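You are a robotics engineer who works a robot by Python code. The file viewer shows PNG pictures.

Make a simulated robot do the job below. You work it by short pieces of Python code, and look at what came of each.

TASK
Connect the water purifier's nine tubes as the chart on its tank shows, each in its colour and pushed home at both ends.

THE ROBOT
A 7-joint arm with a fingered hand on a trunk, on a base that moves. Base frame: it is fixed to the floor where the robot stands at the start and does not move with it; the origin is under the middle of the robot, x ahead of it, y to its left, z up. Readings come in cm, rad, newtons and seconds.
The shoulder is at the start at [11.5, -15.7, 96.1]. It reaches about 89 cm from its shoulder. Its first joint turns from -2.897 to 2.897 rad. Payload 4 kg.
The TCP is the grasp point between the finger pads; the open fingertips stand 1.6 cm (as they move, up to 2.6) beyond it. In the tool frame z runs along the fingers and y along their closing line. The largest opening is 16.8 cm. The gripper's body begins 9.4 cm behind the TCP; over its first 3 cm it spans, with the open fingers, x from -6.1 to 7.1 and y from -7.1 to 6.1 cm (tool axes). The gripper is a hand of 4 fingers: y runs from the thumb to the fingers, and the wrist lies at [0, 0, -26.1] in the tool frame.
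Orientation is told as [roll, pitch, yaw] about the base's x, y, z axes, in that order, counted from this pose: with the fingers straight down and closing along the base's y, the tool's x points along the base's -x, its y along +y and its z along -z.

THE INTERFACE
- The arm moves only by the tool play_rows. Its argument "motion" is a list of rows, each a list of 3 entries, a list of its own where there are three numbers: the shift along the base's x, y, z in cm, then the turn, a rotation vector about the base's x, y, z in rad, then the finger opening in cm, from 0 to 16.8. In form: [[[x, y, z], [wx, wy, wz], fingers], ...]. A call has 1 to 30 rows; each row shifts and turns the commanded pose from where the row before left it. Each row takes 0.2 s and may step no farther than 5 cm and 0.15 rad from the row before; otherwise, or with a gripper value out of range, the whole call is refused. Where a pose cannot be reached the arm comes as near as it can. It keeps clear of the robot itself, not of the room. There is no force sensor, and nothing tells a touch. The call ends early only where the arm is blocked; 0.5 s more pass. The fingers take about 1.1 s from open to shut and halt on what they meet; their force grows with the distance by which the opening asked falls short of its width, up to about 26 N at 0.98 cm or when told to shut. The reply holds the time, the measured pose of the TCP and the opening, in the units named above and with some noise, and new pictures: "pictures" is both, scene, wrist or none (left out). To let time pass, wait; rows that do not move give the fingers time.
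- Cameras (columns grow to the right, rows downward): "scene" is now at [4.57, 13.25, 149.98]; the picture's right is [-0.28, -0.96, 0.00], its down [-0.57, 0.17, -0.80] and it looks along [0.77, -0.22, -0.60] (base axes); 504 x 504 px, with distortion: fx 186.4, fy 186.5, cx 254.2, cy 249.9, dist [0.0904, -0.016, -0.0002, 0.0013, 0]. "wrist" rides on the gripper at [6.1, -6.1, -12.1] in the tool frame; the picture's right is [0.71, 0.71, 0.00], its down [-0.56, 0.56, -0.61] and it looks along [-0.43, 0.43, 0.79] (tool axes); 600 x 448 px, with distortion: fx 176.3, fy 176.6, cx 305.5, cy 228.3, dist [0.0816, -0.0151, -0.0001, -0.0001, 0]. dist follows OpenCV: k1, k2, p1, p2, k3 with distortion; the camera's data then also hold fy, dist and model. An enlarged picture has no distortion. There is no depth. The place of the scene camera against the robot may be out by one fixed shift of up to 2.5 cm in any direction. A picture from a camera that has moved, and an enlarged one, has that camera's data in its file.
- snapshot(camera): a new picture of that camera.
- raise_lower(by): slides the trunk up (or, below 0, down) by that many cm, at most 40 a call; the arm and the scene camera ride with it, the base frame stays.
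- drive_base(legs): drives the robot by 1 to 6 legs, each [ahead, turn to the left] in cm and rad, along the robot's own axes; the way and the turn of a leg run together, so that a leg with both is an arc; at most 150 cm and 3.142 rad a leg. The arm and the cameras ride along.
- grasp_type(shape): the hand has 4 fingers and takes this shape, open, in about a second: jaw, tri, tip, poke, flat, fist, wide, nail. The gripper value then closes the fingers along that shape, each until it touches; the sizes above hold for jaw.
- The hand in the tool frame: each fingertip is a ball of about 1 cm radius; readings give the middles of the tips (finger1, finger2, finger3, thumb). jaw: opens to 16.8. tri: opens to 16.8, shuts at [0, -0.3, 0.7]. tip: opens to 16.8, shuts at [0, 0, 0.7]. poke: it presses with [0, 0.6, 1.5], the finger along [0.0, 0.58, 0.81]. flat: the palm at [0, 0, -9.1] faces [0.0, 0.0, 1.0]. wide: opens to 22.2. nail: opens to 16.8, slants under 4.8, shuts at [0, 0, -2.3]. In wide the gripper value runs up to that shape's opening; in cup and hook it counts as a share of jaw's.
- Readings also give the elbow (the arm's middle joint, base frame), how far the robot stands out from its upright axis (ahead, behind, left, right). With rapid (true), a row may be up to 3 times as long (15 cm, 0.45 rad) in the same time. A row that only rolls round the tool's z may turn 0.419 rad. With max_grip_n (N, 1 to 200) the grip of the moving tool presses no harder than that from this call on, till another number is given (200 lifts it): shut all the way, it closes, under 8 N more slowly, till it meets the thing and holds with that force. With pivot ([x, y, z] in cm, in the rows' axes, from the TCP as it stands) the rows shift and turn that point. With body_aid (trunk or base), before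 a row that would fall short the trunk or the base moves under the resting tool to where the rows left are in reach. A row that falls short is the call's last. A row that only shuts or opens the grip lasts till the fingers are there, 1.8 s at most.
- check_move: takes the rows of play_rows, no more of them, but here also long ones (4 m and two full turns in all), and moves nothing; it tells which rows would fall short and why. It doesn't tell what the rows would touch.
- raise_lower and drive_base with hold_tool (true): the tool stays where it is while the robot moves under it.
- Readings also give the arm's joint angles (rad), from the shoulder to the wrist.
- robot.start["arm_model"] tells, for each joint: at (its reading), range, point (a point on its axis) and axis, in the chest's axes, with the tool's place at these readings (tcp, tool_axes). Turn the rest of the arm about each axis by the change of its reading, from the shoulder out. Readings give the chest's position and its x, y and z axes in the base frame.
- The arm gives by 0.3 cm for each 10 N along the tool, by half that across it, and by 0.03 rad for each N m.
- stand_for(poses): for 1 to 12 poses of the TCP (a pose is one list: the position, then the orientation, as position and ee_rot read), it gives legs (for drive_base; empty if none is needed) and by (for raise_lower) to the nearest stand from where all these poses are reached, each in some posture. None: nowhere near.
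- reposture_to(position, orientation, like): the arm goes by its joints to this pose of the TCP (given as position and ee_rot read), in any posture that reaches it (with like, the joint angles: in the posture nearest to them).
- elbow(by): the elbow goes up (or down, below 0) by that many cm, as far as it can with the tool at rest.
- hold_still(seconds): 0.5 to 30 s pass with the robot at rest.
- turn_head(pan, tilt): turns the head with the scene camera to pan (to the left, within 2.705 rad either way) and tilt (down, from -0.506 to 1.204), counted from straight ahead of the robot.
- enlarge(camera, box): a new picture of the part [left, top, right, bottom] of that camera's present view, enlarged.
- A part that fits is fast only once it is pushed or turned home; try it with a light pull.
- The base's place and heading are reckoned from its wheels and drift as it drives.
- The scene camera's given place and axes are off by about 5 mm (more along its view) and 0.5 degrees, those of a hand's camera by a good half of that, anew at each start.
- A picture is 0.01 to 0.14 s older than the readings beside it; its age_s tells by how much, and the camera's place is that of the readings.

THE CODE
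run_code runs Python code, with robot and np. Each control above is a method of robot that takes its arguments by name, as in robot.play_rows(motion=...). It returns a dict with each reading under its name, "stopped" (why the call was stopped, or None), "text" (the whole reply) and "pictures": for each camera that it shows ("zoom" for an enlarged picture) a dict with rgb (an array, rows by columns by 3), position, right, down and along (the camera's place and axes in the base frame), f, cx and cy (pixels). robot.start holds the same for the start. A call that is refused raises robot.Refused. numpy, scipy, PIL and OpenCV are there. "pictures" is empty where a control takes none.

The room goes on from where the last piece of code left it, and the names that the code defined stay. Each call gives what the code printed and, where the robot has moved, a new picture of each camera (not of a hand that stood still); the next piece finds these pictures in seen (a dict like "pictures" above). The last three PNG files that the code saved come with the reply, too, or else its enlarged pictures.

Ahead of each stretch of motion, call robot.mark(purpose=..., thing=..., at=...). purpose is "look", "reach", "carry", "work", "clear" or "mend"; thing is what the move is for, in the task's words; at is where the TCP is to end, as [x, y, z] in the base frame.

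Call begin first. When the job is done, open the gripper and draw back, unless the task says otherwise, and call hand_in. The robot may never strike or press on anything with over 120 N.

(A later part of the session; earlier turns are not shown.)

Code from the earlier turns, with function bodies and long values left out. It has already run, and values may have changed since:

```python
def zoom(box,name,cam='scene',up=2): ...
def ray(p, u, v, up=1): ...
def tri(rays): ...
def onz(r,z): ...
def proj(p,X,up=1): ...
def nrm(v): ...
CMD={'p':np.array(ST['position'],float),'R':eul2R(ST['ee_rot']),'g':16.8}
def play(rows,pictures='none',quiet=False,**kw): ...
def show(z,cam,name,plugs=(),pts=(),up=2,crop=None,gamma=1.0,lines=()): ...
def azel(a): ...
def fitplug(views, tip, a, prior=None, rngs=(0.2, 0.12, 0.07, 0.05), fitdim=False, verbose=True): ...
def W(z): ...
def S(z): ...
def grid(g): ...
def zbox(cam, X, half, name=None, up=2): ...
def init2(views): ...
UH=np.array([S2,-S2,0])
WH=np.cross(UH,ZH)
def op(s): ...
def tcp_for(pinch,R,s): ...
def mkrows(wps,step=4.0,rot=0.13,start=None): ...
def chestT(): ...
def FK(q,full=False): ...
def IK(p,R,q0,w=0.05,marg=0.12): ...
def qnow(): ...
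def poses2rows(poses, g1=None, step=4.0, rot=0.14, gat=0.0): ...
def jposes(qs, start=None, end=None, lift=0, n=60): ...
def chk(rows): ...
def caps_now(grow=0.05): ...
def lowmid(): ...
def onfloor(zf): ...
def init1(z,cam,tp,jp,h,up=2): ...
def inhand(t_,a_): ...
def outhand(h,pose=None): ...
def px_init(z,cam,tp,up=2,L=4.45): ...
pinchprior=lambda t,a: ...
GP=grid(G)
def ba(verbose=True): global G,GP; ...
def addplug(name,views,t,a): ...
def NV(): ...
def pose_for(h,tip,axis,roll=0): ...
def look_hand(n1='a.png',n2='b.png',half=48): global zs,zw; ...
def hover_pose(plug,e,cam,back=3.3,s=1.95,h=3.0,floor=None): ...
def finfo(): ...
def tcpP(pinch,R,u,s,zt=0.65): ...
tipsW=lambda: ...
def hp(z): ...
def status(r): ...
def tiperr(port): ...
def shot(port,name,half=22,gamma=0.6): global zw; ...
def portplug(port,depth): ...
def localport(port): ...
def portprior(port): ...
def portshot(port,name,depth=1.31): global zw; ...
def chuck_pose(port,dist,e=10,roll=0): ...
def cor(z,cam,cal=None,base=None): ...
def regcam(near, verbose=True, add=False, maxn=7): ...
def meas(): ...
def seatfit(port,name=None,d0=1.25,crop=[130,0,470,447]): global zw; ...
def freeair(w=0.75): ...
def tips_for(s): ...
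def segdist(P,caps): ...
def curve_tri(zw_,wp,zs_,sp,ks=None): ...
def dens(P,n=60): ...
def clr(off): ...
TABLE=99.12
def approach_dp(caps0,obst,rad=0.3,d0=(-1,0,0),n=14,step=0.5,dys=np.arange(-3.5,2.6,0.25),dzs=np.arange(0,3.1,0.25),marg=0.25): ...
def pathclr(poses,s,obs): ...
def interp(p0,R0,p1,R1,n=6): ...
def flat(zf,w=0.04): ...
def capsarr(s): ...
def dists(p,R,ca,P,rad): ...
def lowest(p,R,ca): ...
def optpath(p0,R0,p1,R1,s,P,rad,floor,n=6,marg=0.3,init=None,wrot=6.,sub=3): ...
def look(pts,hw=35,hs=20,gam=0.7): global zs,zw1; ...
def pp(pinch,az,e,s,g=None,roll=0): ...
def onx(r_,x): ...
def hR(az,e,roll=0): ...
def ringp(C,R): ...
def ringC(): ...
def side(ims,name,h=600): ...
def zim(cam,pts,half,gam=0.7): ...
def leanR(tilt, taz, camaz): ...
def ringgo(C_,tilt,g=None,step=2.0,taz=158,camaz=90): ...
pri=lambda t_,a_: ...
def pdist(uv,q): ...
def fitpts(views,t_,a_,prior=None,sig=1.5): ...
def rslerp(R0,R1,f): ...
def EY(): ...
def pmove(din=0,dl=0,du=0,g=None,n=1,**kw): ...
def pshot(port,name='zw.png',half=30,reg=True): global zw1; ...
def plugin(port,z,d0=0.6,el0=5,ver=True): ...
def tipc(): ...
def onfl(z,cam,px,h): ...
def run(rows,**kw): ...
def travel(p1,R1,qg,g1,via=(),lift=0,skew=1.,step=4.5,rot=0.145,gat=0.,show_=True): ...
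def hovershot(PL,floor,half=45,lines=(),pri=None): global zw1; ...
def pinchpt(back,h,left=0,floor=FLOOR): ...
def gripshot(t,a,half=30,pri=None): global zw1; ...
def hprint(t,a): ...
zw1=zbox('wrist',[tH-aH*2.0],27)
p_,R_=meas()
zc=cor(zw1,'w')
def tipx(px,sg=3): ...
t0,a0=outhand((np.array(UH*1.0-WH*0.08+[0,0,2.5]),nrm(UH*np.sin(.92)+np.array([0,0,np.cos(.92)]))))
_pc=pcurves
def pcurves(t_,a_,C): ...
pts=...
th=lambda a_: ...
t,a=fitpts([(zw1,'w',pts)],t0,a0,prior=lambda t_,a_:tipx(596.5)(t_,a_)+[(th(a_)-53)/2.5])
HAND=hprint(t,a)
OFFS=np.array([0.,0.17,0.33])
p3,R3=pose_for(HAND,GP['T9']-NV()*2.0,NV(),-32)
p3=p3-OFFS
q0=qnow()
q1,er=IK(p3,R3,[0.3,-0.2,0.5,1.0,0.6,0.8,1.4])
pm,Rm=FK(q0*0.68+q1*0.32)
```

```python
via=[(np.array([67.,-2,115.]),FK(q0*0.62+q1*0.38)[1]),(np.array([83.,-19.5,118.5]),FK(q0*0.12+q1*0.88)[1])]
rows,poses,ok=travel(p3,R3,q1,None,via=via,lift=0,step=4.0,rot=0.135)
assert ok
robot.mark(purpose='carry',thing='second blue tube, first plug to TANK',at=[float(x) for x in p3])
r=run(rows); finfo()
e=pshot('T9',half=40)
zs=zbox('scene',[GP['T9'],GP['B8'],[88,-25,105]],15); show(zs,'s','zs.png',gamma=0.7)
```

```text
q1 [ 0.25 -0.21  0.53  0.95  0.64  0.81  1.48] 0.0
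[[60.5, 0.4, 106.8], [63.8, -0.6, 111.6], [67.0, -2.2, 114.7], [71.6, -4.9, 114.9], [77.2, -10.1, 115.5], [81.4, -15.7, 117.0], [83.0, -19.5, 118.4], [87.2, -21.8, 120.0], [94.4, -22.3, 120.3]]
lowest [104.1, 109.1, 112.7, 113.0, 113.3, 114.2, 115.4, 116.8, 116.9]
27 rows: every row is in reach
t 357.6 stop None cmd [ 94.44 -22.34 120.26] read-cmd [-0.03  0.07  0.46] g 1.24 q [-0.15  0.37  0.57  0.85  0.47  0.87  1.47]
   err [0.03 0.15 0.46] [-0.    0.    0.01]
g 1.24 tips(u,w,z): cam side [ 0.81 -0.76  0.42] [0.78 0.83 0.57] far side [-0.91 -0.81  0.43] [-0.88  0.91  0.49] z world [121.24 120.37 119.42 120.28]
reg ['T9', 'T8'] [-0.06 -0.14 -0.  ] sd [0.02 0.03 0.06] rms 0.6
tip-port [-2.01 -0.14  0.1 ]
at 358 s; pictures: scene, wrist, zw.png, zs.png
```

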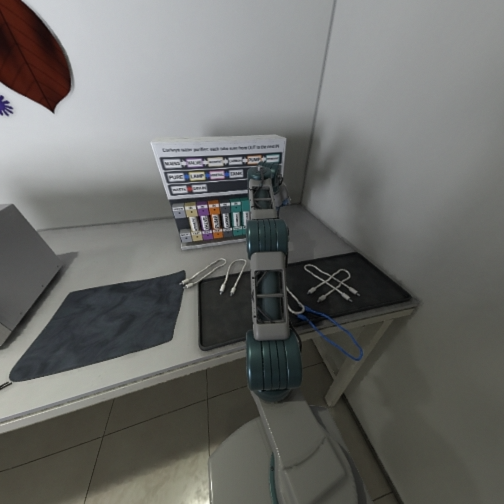

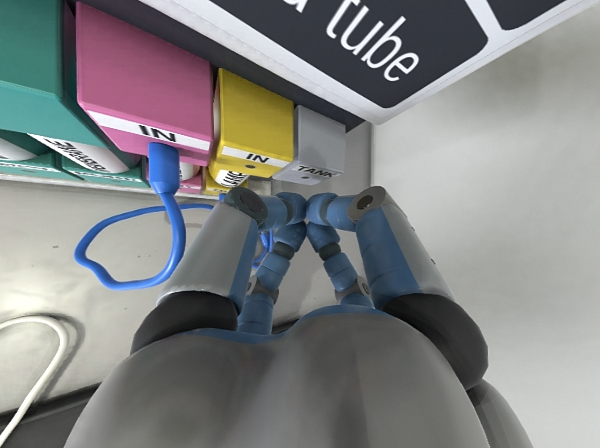

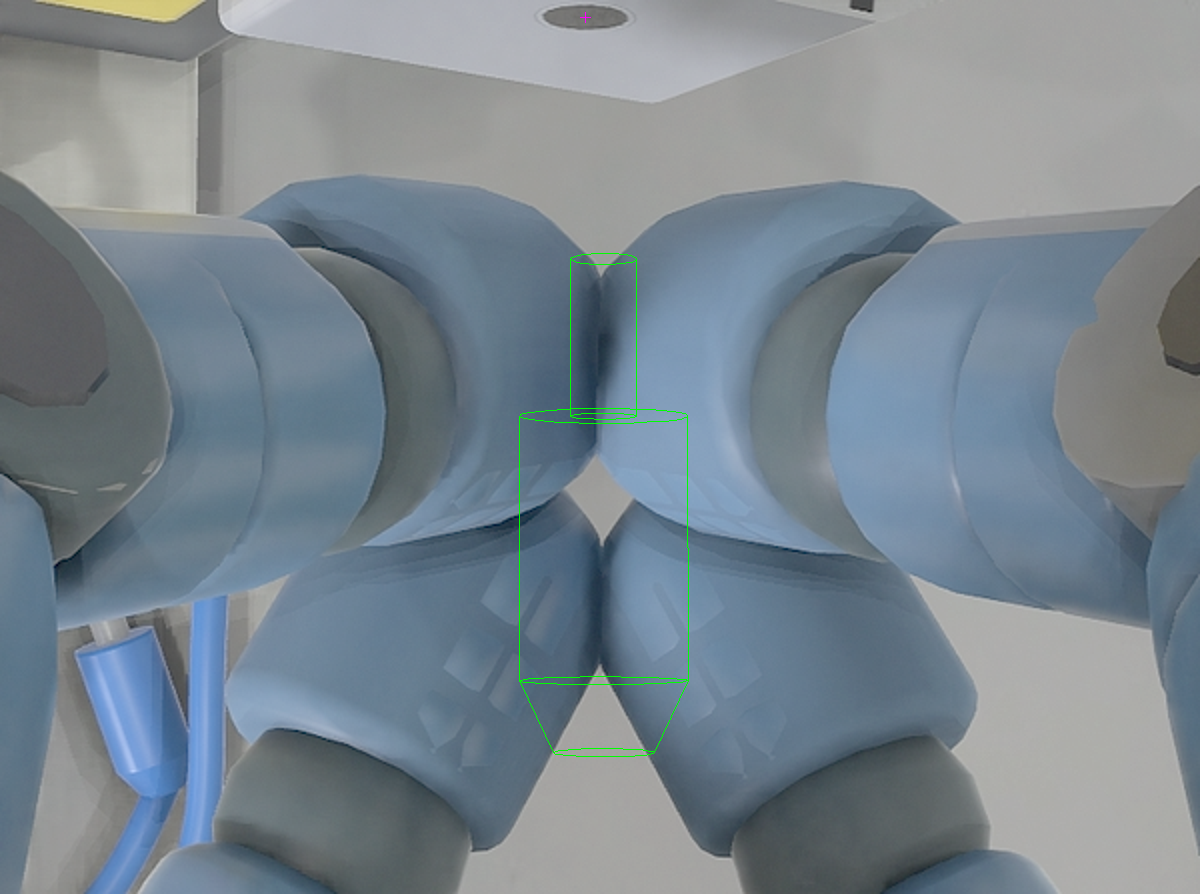

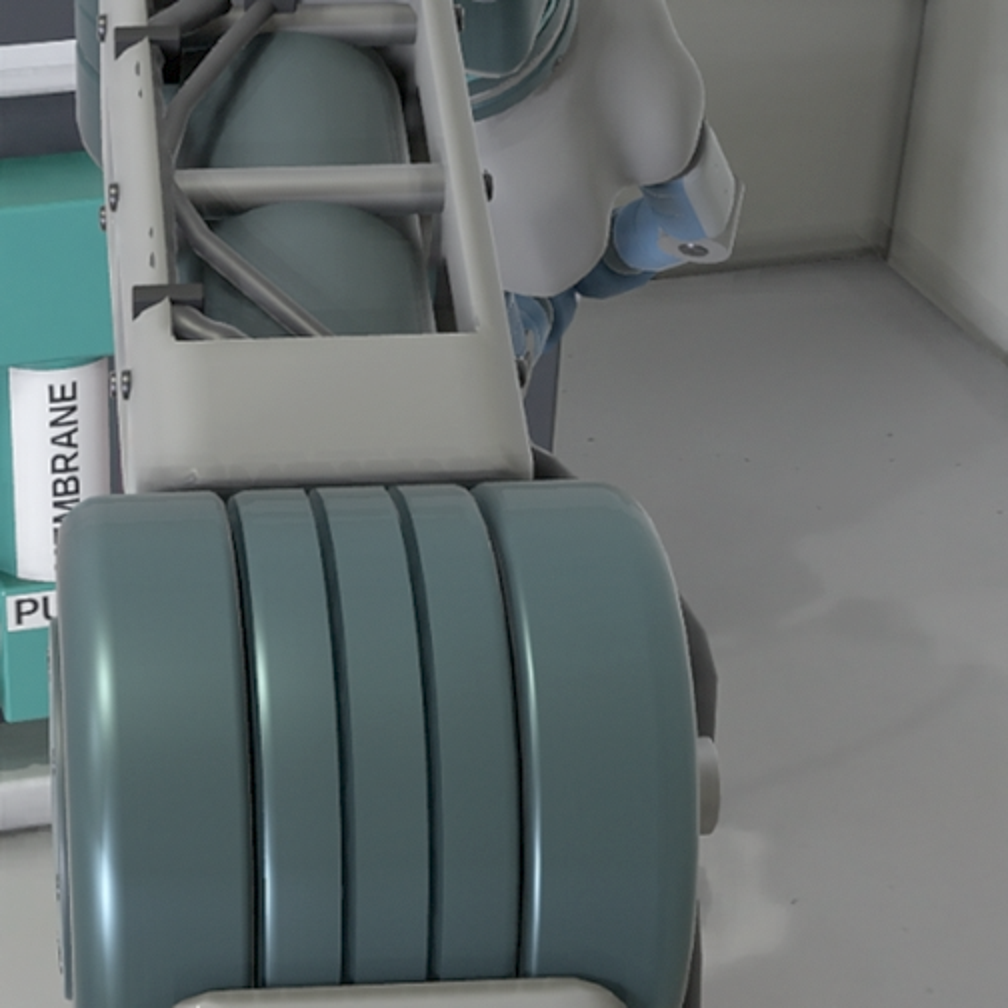

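```python
zw1=zoom([60,140,420,400],'zw.png',cam='wrist'); show(zw1,'w','zw.png',gamma=0.6)
r=robot.snapshot(camera='scene'); zs=zoom([150,170,420,380],'zs.png')
```

```text
at 358 s; pictures: zw.png, zs.png
```

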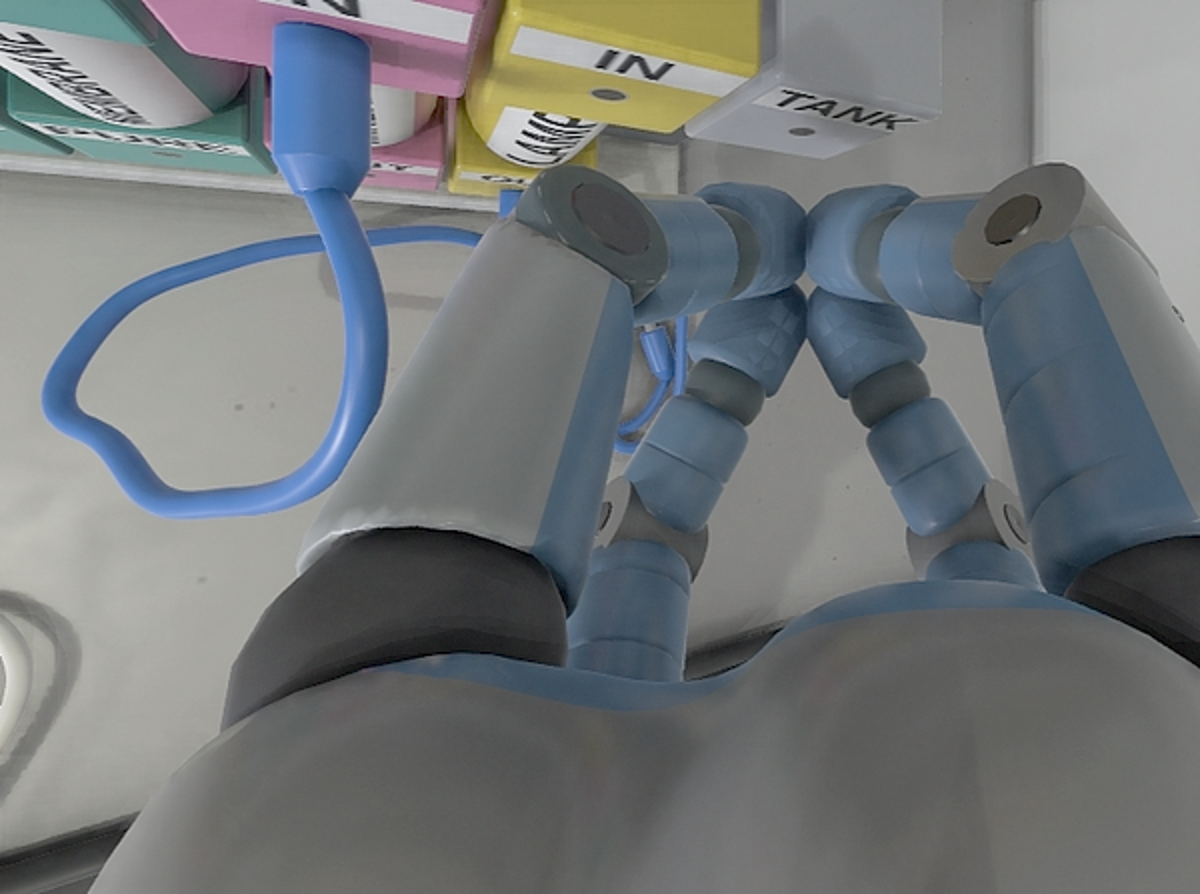

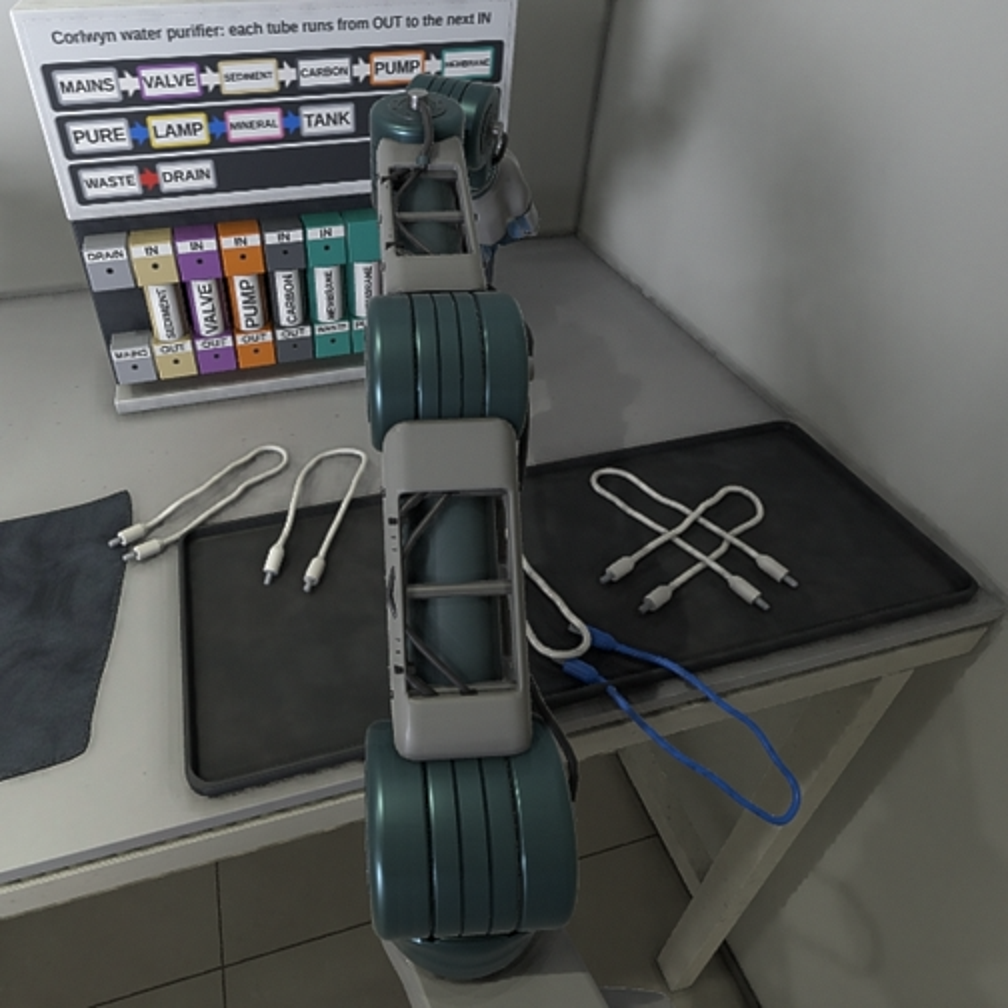

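```python
t,a=init1(zw1,'w',(648,315),(663,380),TABLE+0.7); print(t,np.degrees(azel(a)))
print(onfl(zw1,'w',[(685,320),(682,390),(630,445)],TABLE+0.3))
ph,Rh,_=pp([t[0]-5,t[1]+1.5,106.5],0,42,1.7)
rows,poses,ok=travel(ph,Rh,[0.5,-0.3,0.4,1.5,0,0.5,2.2],2.7,via=[],lift=0)
```

```text
[ 93.7  -25.48  99.82] [11.79  0.  ]
[[ 93.35 -27.74  99.42]
 [ 89.41 -27.46  99.42]
 [ 86.72 -24.44  99.42]]
q1 [ 0.69 -0.29  0.35  1.65 -0.32  0.32  2.18] 0.0
[[94.4, -22.3, 120.3], [95.1, -23.9, 118.9], [95.5, -25.1, 117.4], [95.5, -25.9, 115.8], [95.1, -26.3, 114.0], [94.3, -26.3, 112.3], [93.0, -25.9, 110.7], [91.4, -25.2, 109.1], [89.4, -24.1, 107.9]]
lowest [116.9, 115.6, 114.1, 112.4, 110.8, 109.1, 107.5, 106.2, 105.1]
5 rows: every row is in reach
at 358 s; pictures: scene, wrist
```

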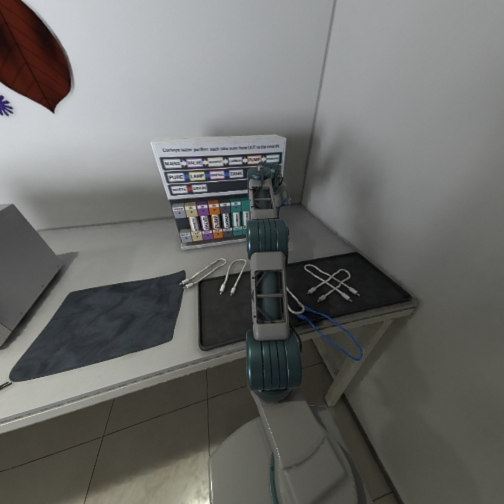

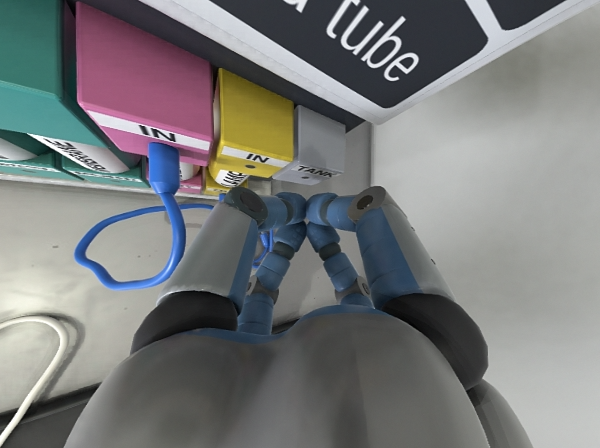

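```python
rows=mkrows([(ph,Rh,2.7)],3,0.12); rr=chk(rows); assert 'every row' in rr['text']
robot.mark(purpose='mend',thing='second blue tube, pick it up again',at=[float(x) for x in ph])
r=run(rows)
zw1=zbox('wrist',[[99,-24,99.8],[85,-24,99.8]],30); show(zw1,'w','zw.png',gamma=0.6)
zs=zbox('scene',[[99,-20,99.8],[85,-28,99.8]],18); show(zs,'s','zs.png',gamma=0.7)
```

```text
5 rows: every row is in reach
t 359.4 stop None cmd [ 89.35 -24.15 107.87] read-cmd [0.13 0.23 0.4 ] g 2.71 q [ 0.04  0.66  0.42  1.55 -0.56  0.41  2.08]
   err [0.24 0.16 0.27] [-0.    0.    0.01]
at 359 s; pictures: scene, wrist, zw.png, zs.png
```

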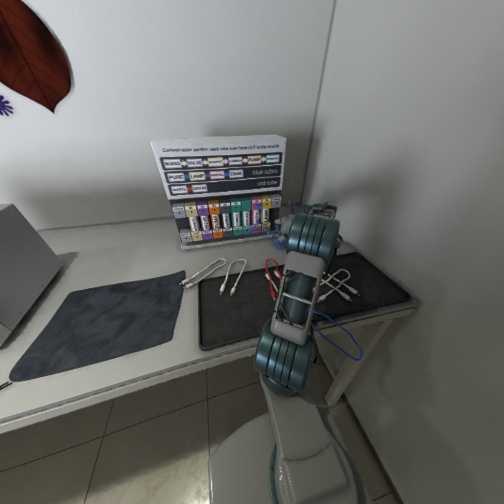

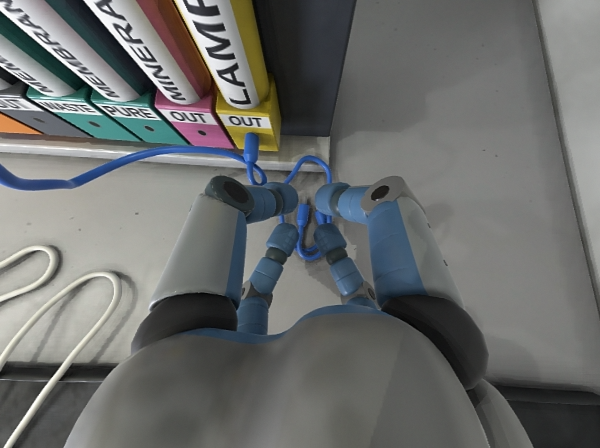

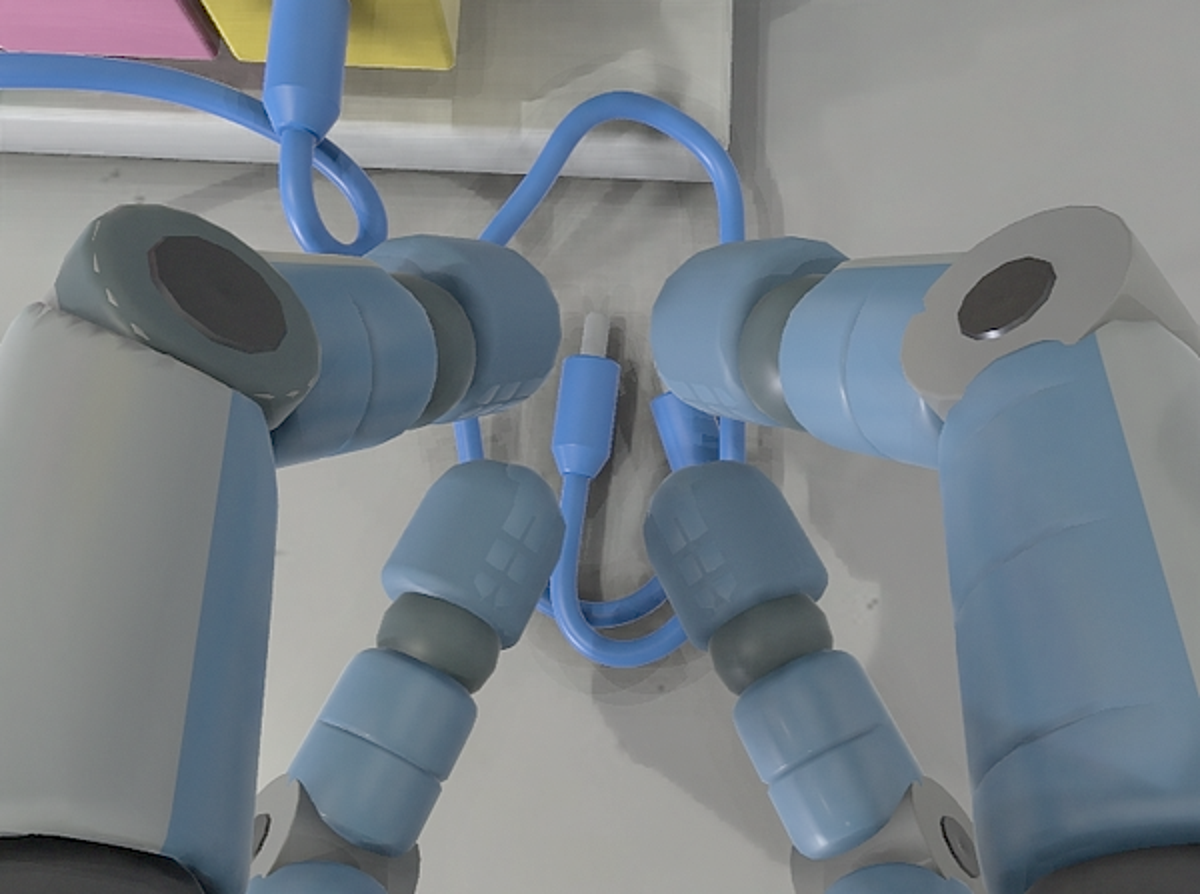

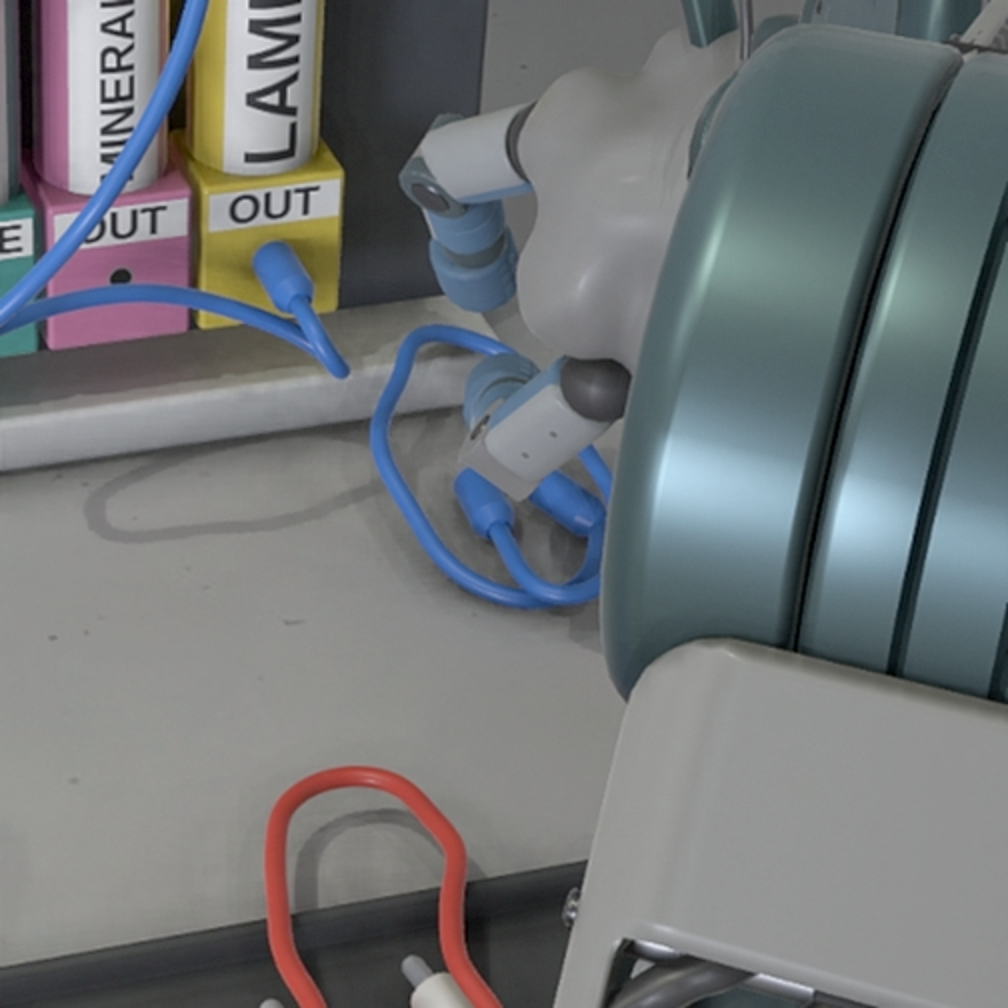

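```python
t,a=init2([(zw1,'w',(597,316),(575,470)),(zs,'s',(455,455),(497,528))])
pri=lambda t_,a_:[(min(t_[2]-0.24,(t_-a_*1.31)[2]-0.7*np.sqrt(1-a_[2]**2))-TABLE)/0.1]
J=tri([ray(W(zw1),575,470,2),ray(S(zs),497,528,2)])[0]; t=onz(ray(W(zw1),597,318,2),99.4); print(J,t,np.linalg.norm(J-t))
t,a=fitplug([(zw1,'w',caps_now(0.1)),(zs,'s',caps_now(0.3))],t,nrm(t-J),prior=pri); PL=(t,a); print('J',t-a*4.11)
show(zw1,'w','zw.png',[PL],gamma=0.6); show(zs,'s','zs.png',[PL],gamma=0.7)
t2,a2=init1(zw1,'w',(668,350),(722,500),TABLE+0.7); print(t2,np.degrees(azel(a2)))
```

```text
init (array([ 94.99, -23.7 ,  99.92]), [0.14, 0.14]) (array([ 91.1 , -23.38,  99.76]), [0.04, 0.04]) 3.91
[ 91.1  -23.38  99.76] [ 95.05 -23.82  99.4 ] 3.995770788194054
fit tip [ 95.03 -23.84  99.64] az,el [-6.2 -3.4] n [69, 27] med 0.4 sd [0.01 0.01 0.06] [0.31 1.1 ] {}
J [ 90.95 -23.39  99.88]
[ 94.1  -25.55  99.82] [19.07  0.  ]
at 359 s; pictures: zw.png, zs.png
```

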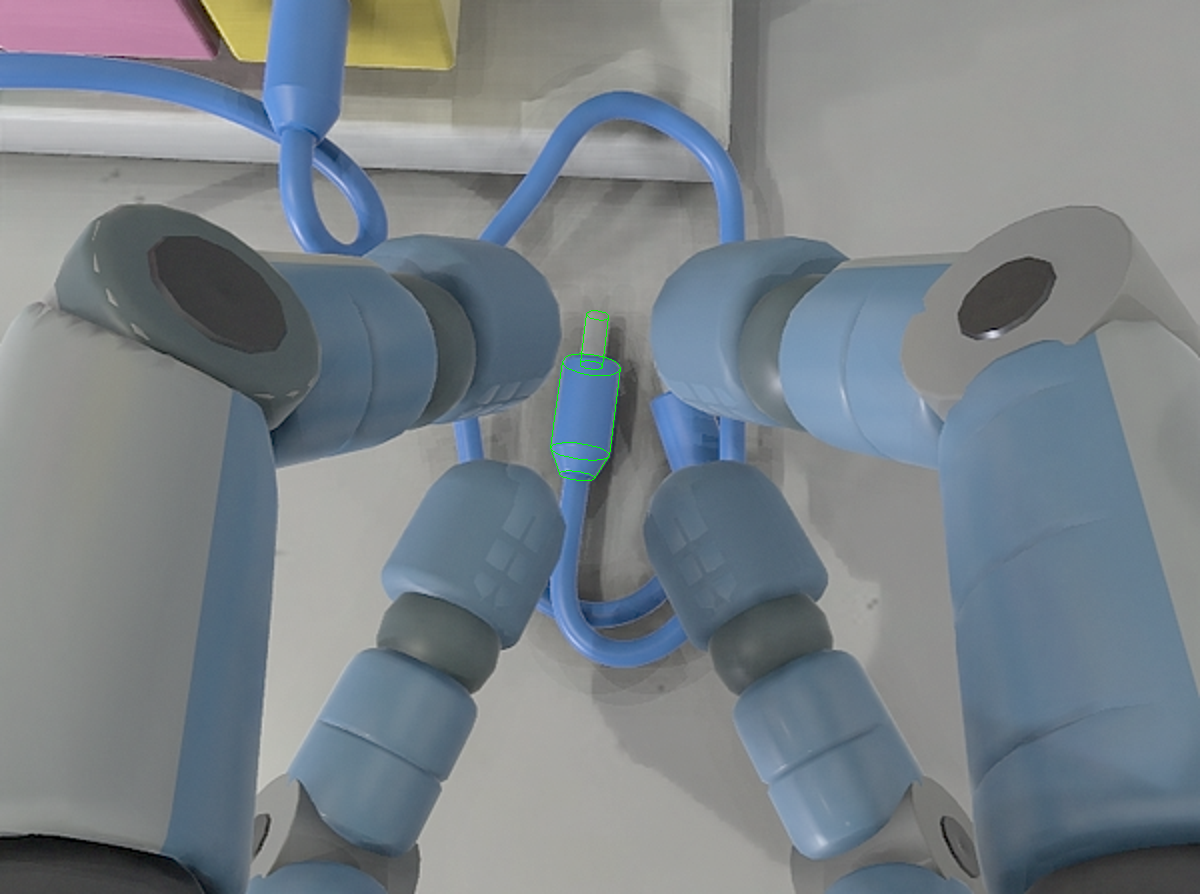

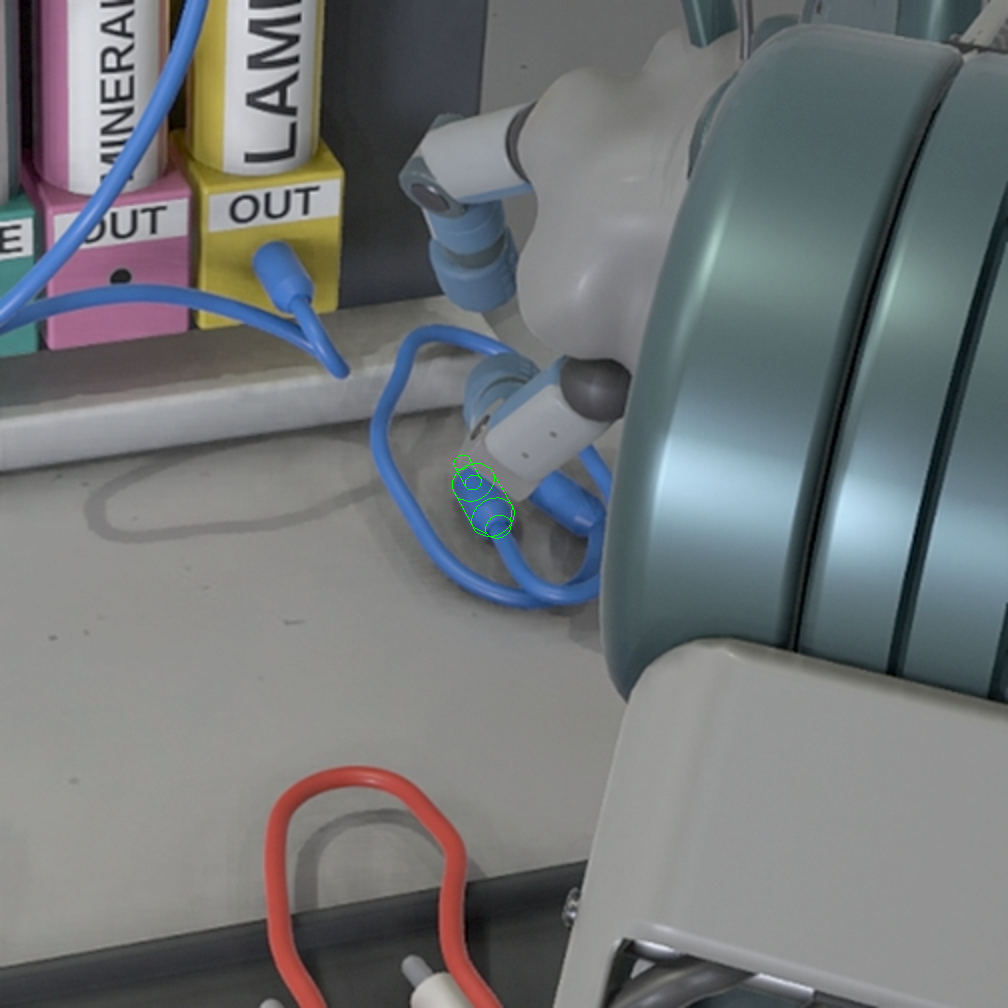

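```python
t,a=PL; az=np.degrees(azel(a)[0]); ah=nrm(a*[1,1,0]); l=np.cross([0,0,1],ah); OFFS=np.array([0.12,0.18,0.33])
def pinchpt(back,h,left=0,floor=TABLE): 
    P_=t-ah*back+l*left; P_[2]=floor+h; return P_
wps=[pp(pinchpt(4.1,2.2,0),az,44,1.63,2.7)+(2.0,)]
rows=mkrows(wps,0.9,0.1); rr=chk(rows); assert 'every row' in rr['text']
robot.mark(purpose='mend',thing='second blue tube, pick it up again',at=[float(x) for x in wps[-1][0]])
r=run(rows); finfo()
PL=hovershot(PL,TABLE,pri=pri,half=55)
```

```text
3 rows: every row is in reach
t 360.6 stop None cmd [ 91.49 -23.65 102.61] read-cmd [-0.01  0.23  0.32] g 2.71 q [-0.04  0.64  0.51  1.57 -0.37  0.31  2.11]
   err [0.09 0.27 0.34] [0. 0. 0.]
g 2.71 tips(u,w,z): cam side [ 1.55 -1.63  0.55] [1.61 1.62 0.66] far side [-1.61 -1.68  0.72] [-1.63  1.69  0.71] z world [103.68 101.29 101.29 103.65]
fit tip [ 94.98 -23.78  99.81] az,el [-6.4 -1.7] n [65] med 0.3 sd [0.02 0.01 0.07] [0.27 0.99] {}
back 4.08 left 0.03 up 1.37
at 361 s; pictures: scene, wrist, zw.png
```

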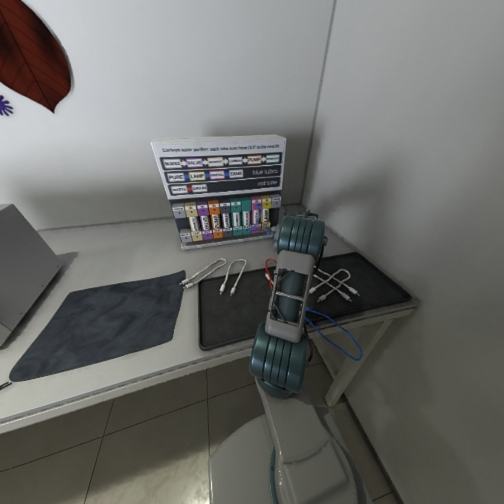

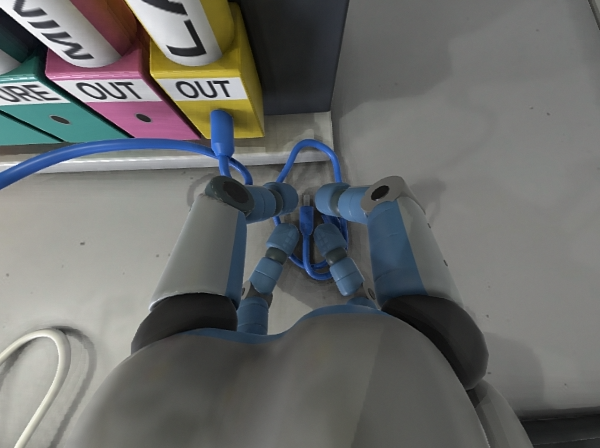

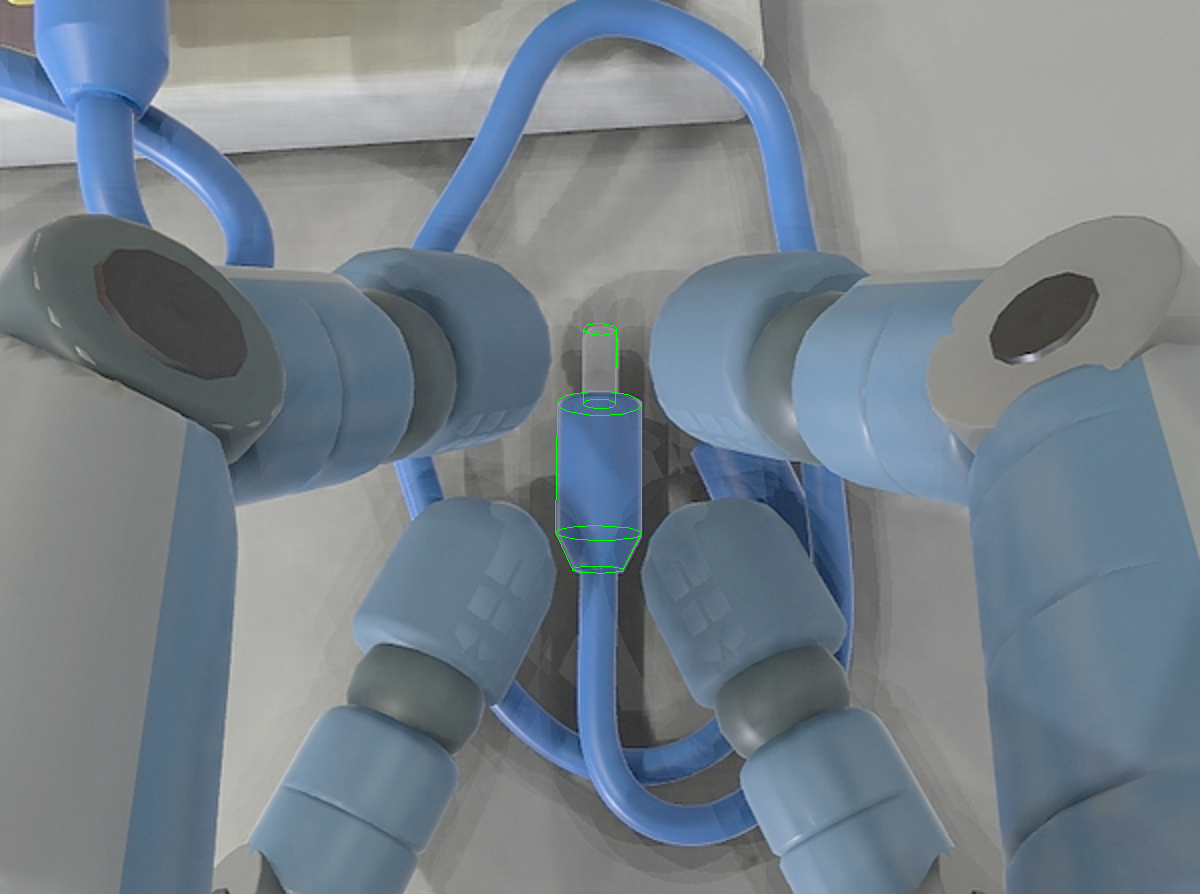

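```python
t,a=PL
r=run(mkrows([(CMD['p']+[0,0,-1.35],None,None,0.7),(CMD['p']+[0,0,-1.42]+ah*1.25,None,None,0.45)])); finfo()
PL=hovershot(PL,TABLE,pri=pri,half=45)
```

```text
t 362.1 stop None cmd [ 92.74 -23.78 101.19] read-cmd [-0.05  0.29  0.6 ] g 2.71 q [-0.03  0.61  0.57  1.52 -0.36  0.3   2.12]
   err [0.05 0.28 0.51] [0. 0. 0.]
g 2.71 tips(u,w,z): cam side [ 1.55 -1.63  0.55] [1.61 1.62 0.66] far side [-1.61 -1.68  0.72] [-1.57  1.54  0.59] z world [102.43 100.04 100.17 102.4 ]
fit tip [ 95.07 -23.64  99.4 ] az,el [ -4.3 -21.7] n [33] med 0.46 sd [0.03 0.02 0.08] [0.6  1.96] {}
back 2.98 left -0.09 up -0.43
at 362 s; pictures: scene, wrist, zw.png
```

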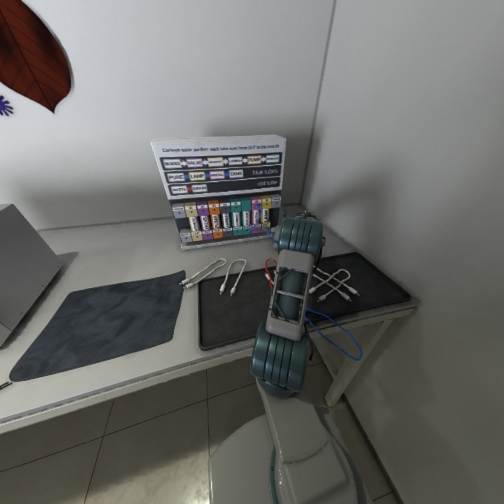

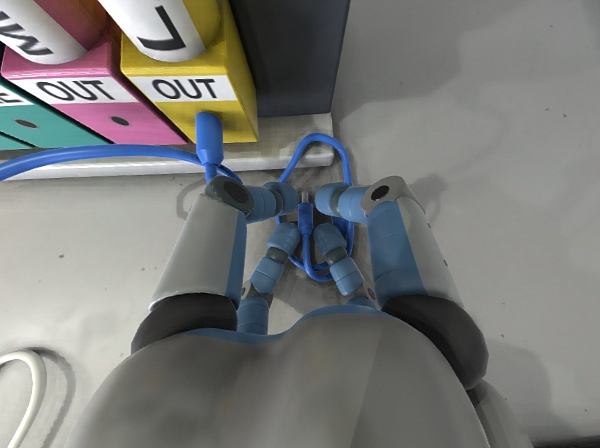

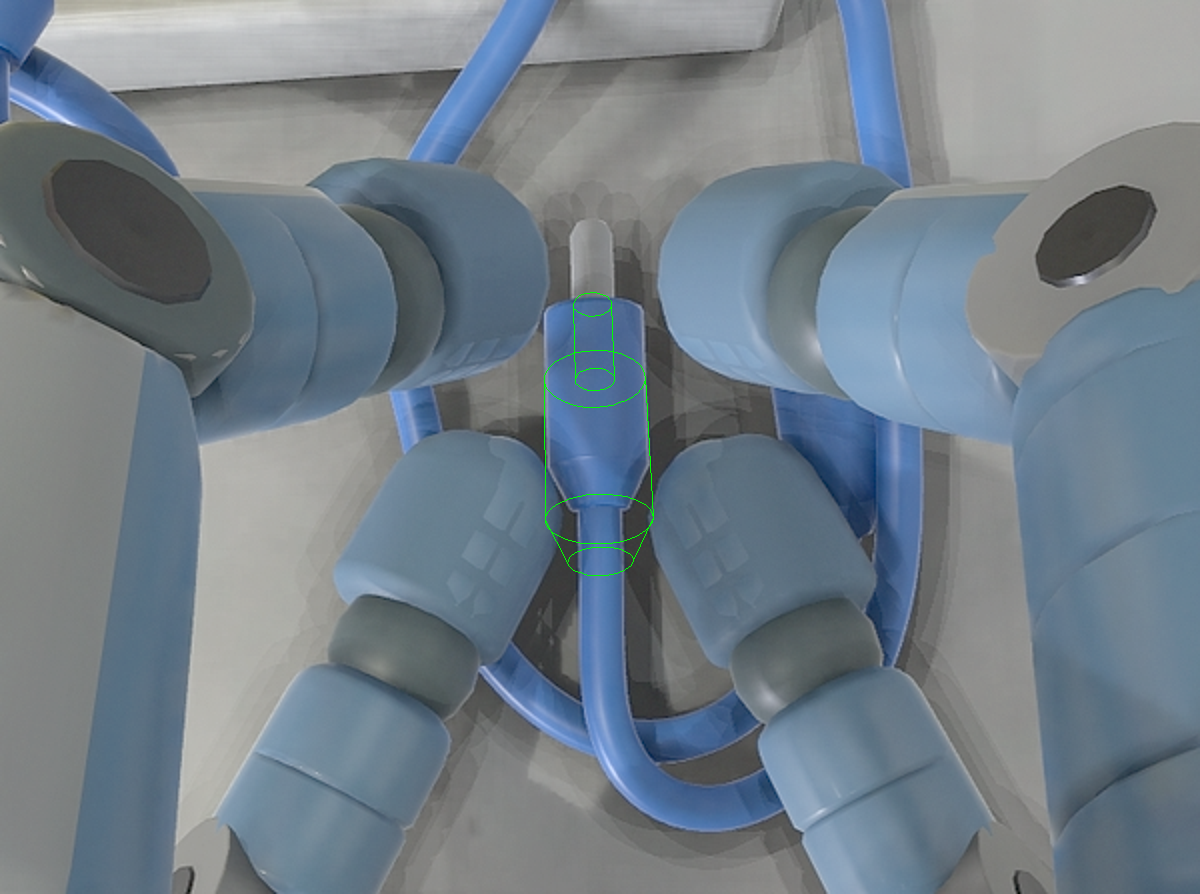

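```python
t=t+ah*1.1+l*0.1; t,a=hovershot((t,a),TABLE,pri=pri,half=45); d=lowmid()-t; back=-d@ah; left=d@l
mv=ah*(back-2.85)-l*left; p0=CMD['p'].copy()
r=run(mkrows([(p0+[0,0,0.9],None,3.0),(p0+[0,0,1.15]+mv,None,None),(p0+mv+[0,0,0.55],None,None),(p0+mv+[0,0,0.05],None,None)],1.5)); finfo()
PL=hovershot((t,a),TABLE,pri=pri,half=45)
```

```text
fit tip [ 96.1  -23.72  99.85] az,el [-4.4 -3.8] n [53] med 0.42 sd [0.03 0.01 0.08] [0.27 0.85] {}
back 3.97 left -0.09 up -0.01
t 363.4 stop None cmd [ 93.86 -23.69 101.24] read-cmd [-0.06  0.24  0.61] g 2.95 q [-0.02  0.58  0.6   1.47 -0.34  0.31  2.13]
   err [-0.03  0.49  0.57] [0.   0.   0.01]
g 2.95 tips(u,w,z): cam side [ 1.68 -1.66  0.7 ] [1.7  1.71 0.71] far side [-1.51 -1.46  0.5 ] [-1.68  1.67  0.7 ] z world [102.53 100.38 100.12 102.54]
fit tip [ 96.11 -23.5   99.15] az,el [ -4.9 -33.5] n [44] med 0.53 sd [0.04 0.01 0.12] [0.37 0.95] {}
back 3.09 left 0.22 up -0.72
at 363 s; pictures: scene, wrist, zw.png
```

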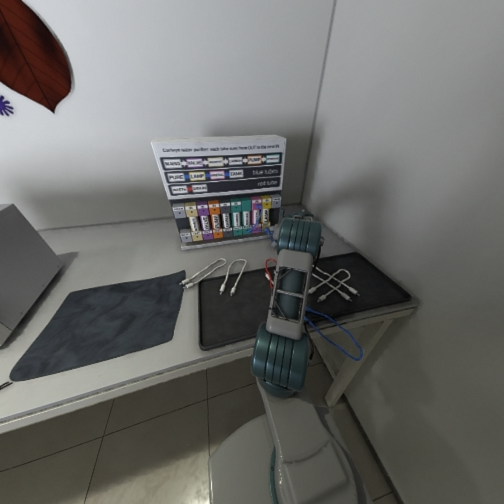

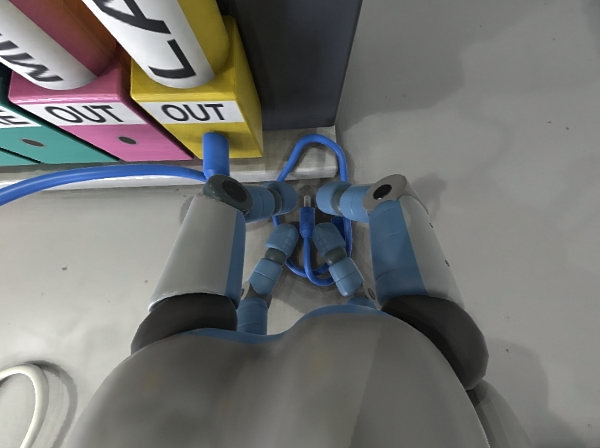

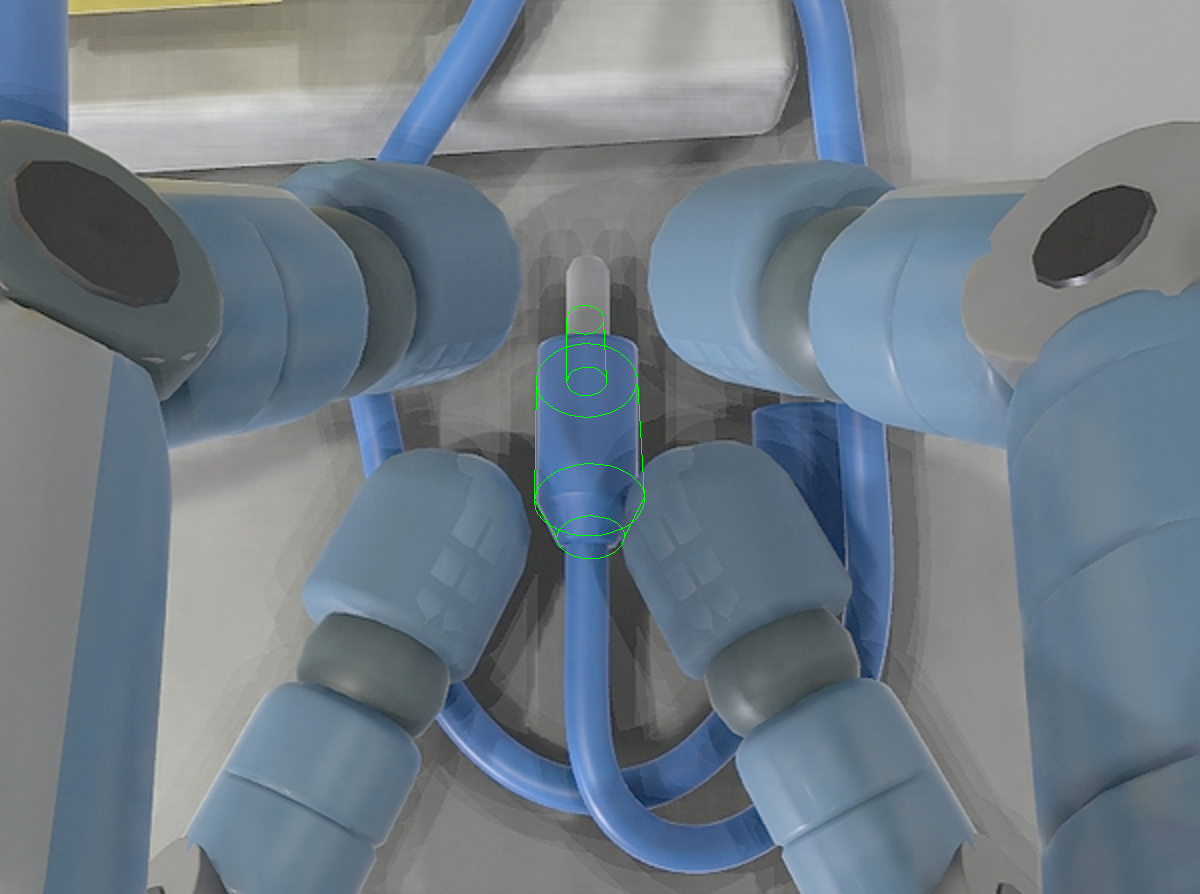

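```python
t,a=hovershot((t+ah*0.75,a),TABLE,pri=pri,half=45); d=lowmid()-t; back=-d@ah; left=d@l
mv=ah*(back-2.85)-l*(left+0.02); print(mv)
Z=[0,0,0]
r=play([[[0,0,1.0],Z,2.7],[[0,0,1.0],Z,2.7]],quiet=True)
t,a=hovershot((t,a),TABLE,pri=pri,half=45); d=lowmid()-t; mv=ah*(-d@ah-2.85)-l*(d@l)
r=play([[mv.tolist(),Z,2.7]],quiet=True)
r=play([[[0,0,-1.0],Z,2.7],[[0,0,-1.0],Z,2.7]]); finfo()
PL=hovershot((t,a),TABLE,pri=pri,half=45)
```

```text
fit tip [ 96.75 -23.59  99.83] az,el [-5.9 -6.2] n [64] med 0.5 sd [0.03 0.01 0.09] [0.32 0.9 ] {}
back 3.65 left 0.19 up 0.03
[ 0.75 -0.28  0.  ]
fit tip [ 96.94 -23.61  99.78] az,el [-4.9 -2.8] n [62] med 0.4 sd [0.02 0.01 0.07] [0.27 0.96] {}
back 3.80 left -0.11 up 2.11
t 366.1 stop None cmd [ 94.71 -23.59 101.24] read-cmd [-0.1   0.22  0.66] g 2.68 q [-0.01  0.56  0.62  1.43 -0.33  0.33  2.15]
   err [-0.03  0.3   0.59] [0. 0. 0.]
g 2.68 tips(u,w,z): cam side [ 1.53 -1.48  0.59] [1.58 1.68 0.7 ] far side [-1.48 -1.51  0.58] [-1.55  1.56  0.54] z world [102.52 100.36 100.35 102.48]
fit tip [ 96.86 -23.5   99.78] az,el [-5.1 -5. ] n [58] med 0.55 sd [0.02 0.01 0.06] [0.25 0.86] {}
back 2.88 left 0.06 up 0.33
at 366 s; pictures: scene, wrist, zw.png
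```

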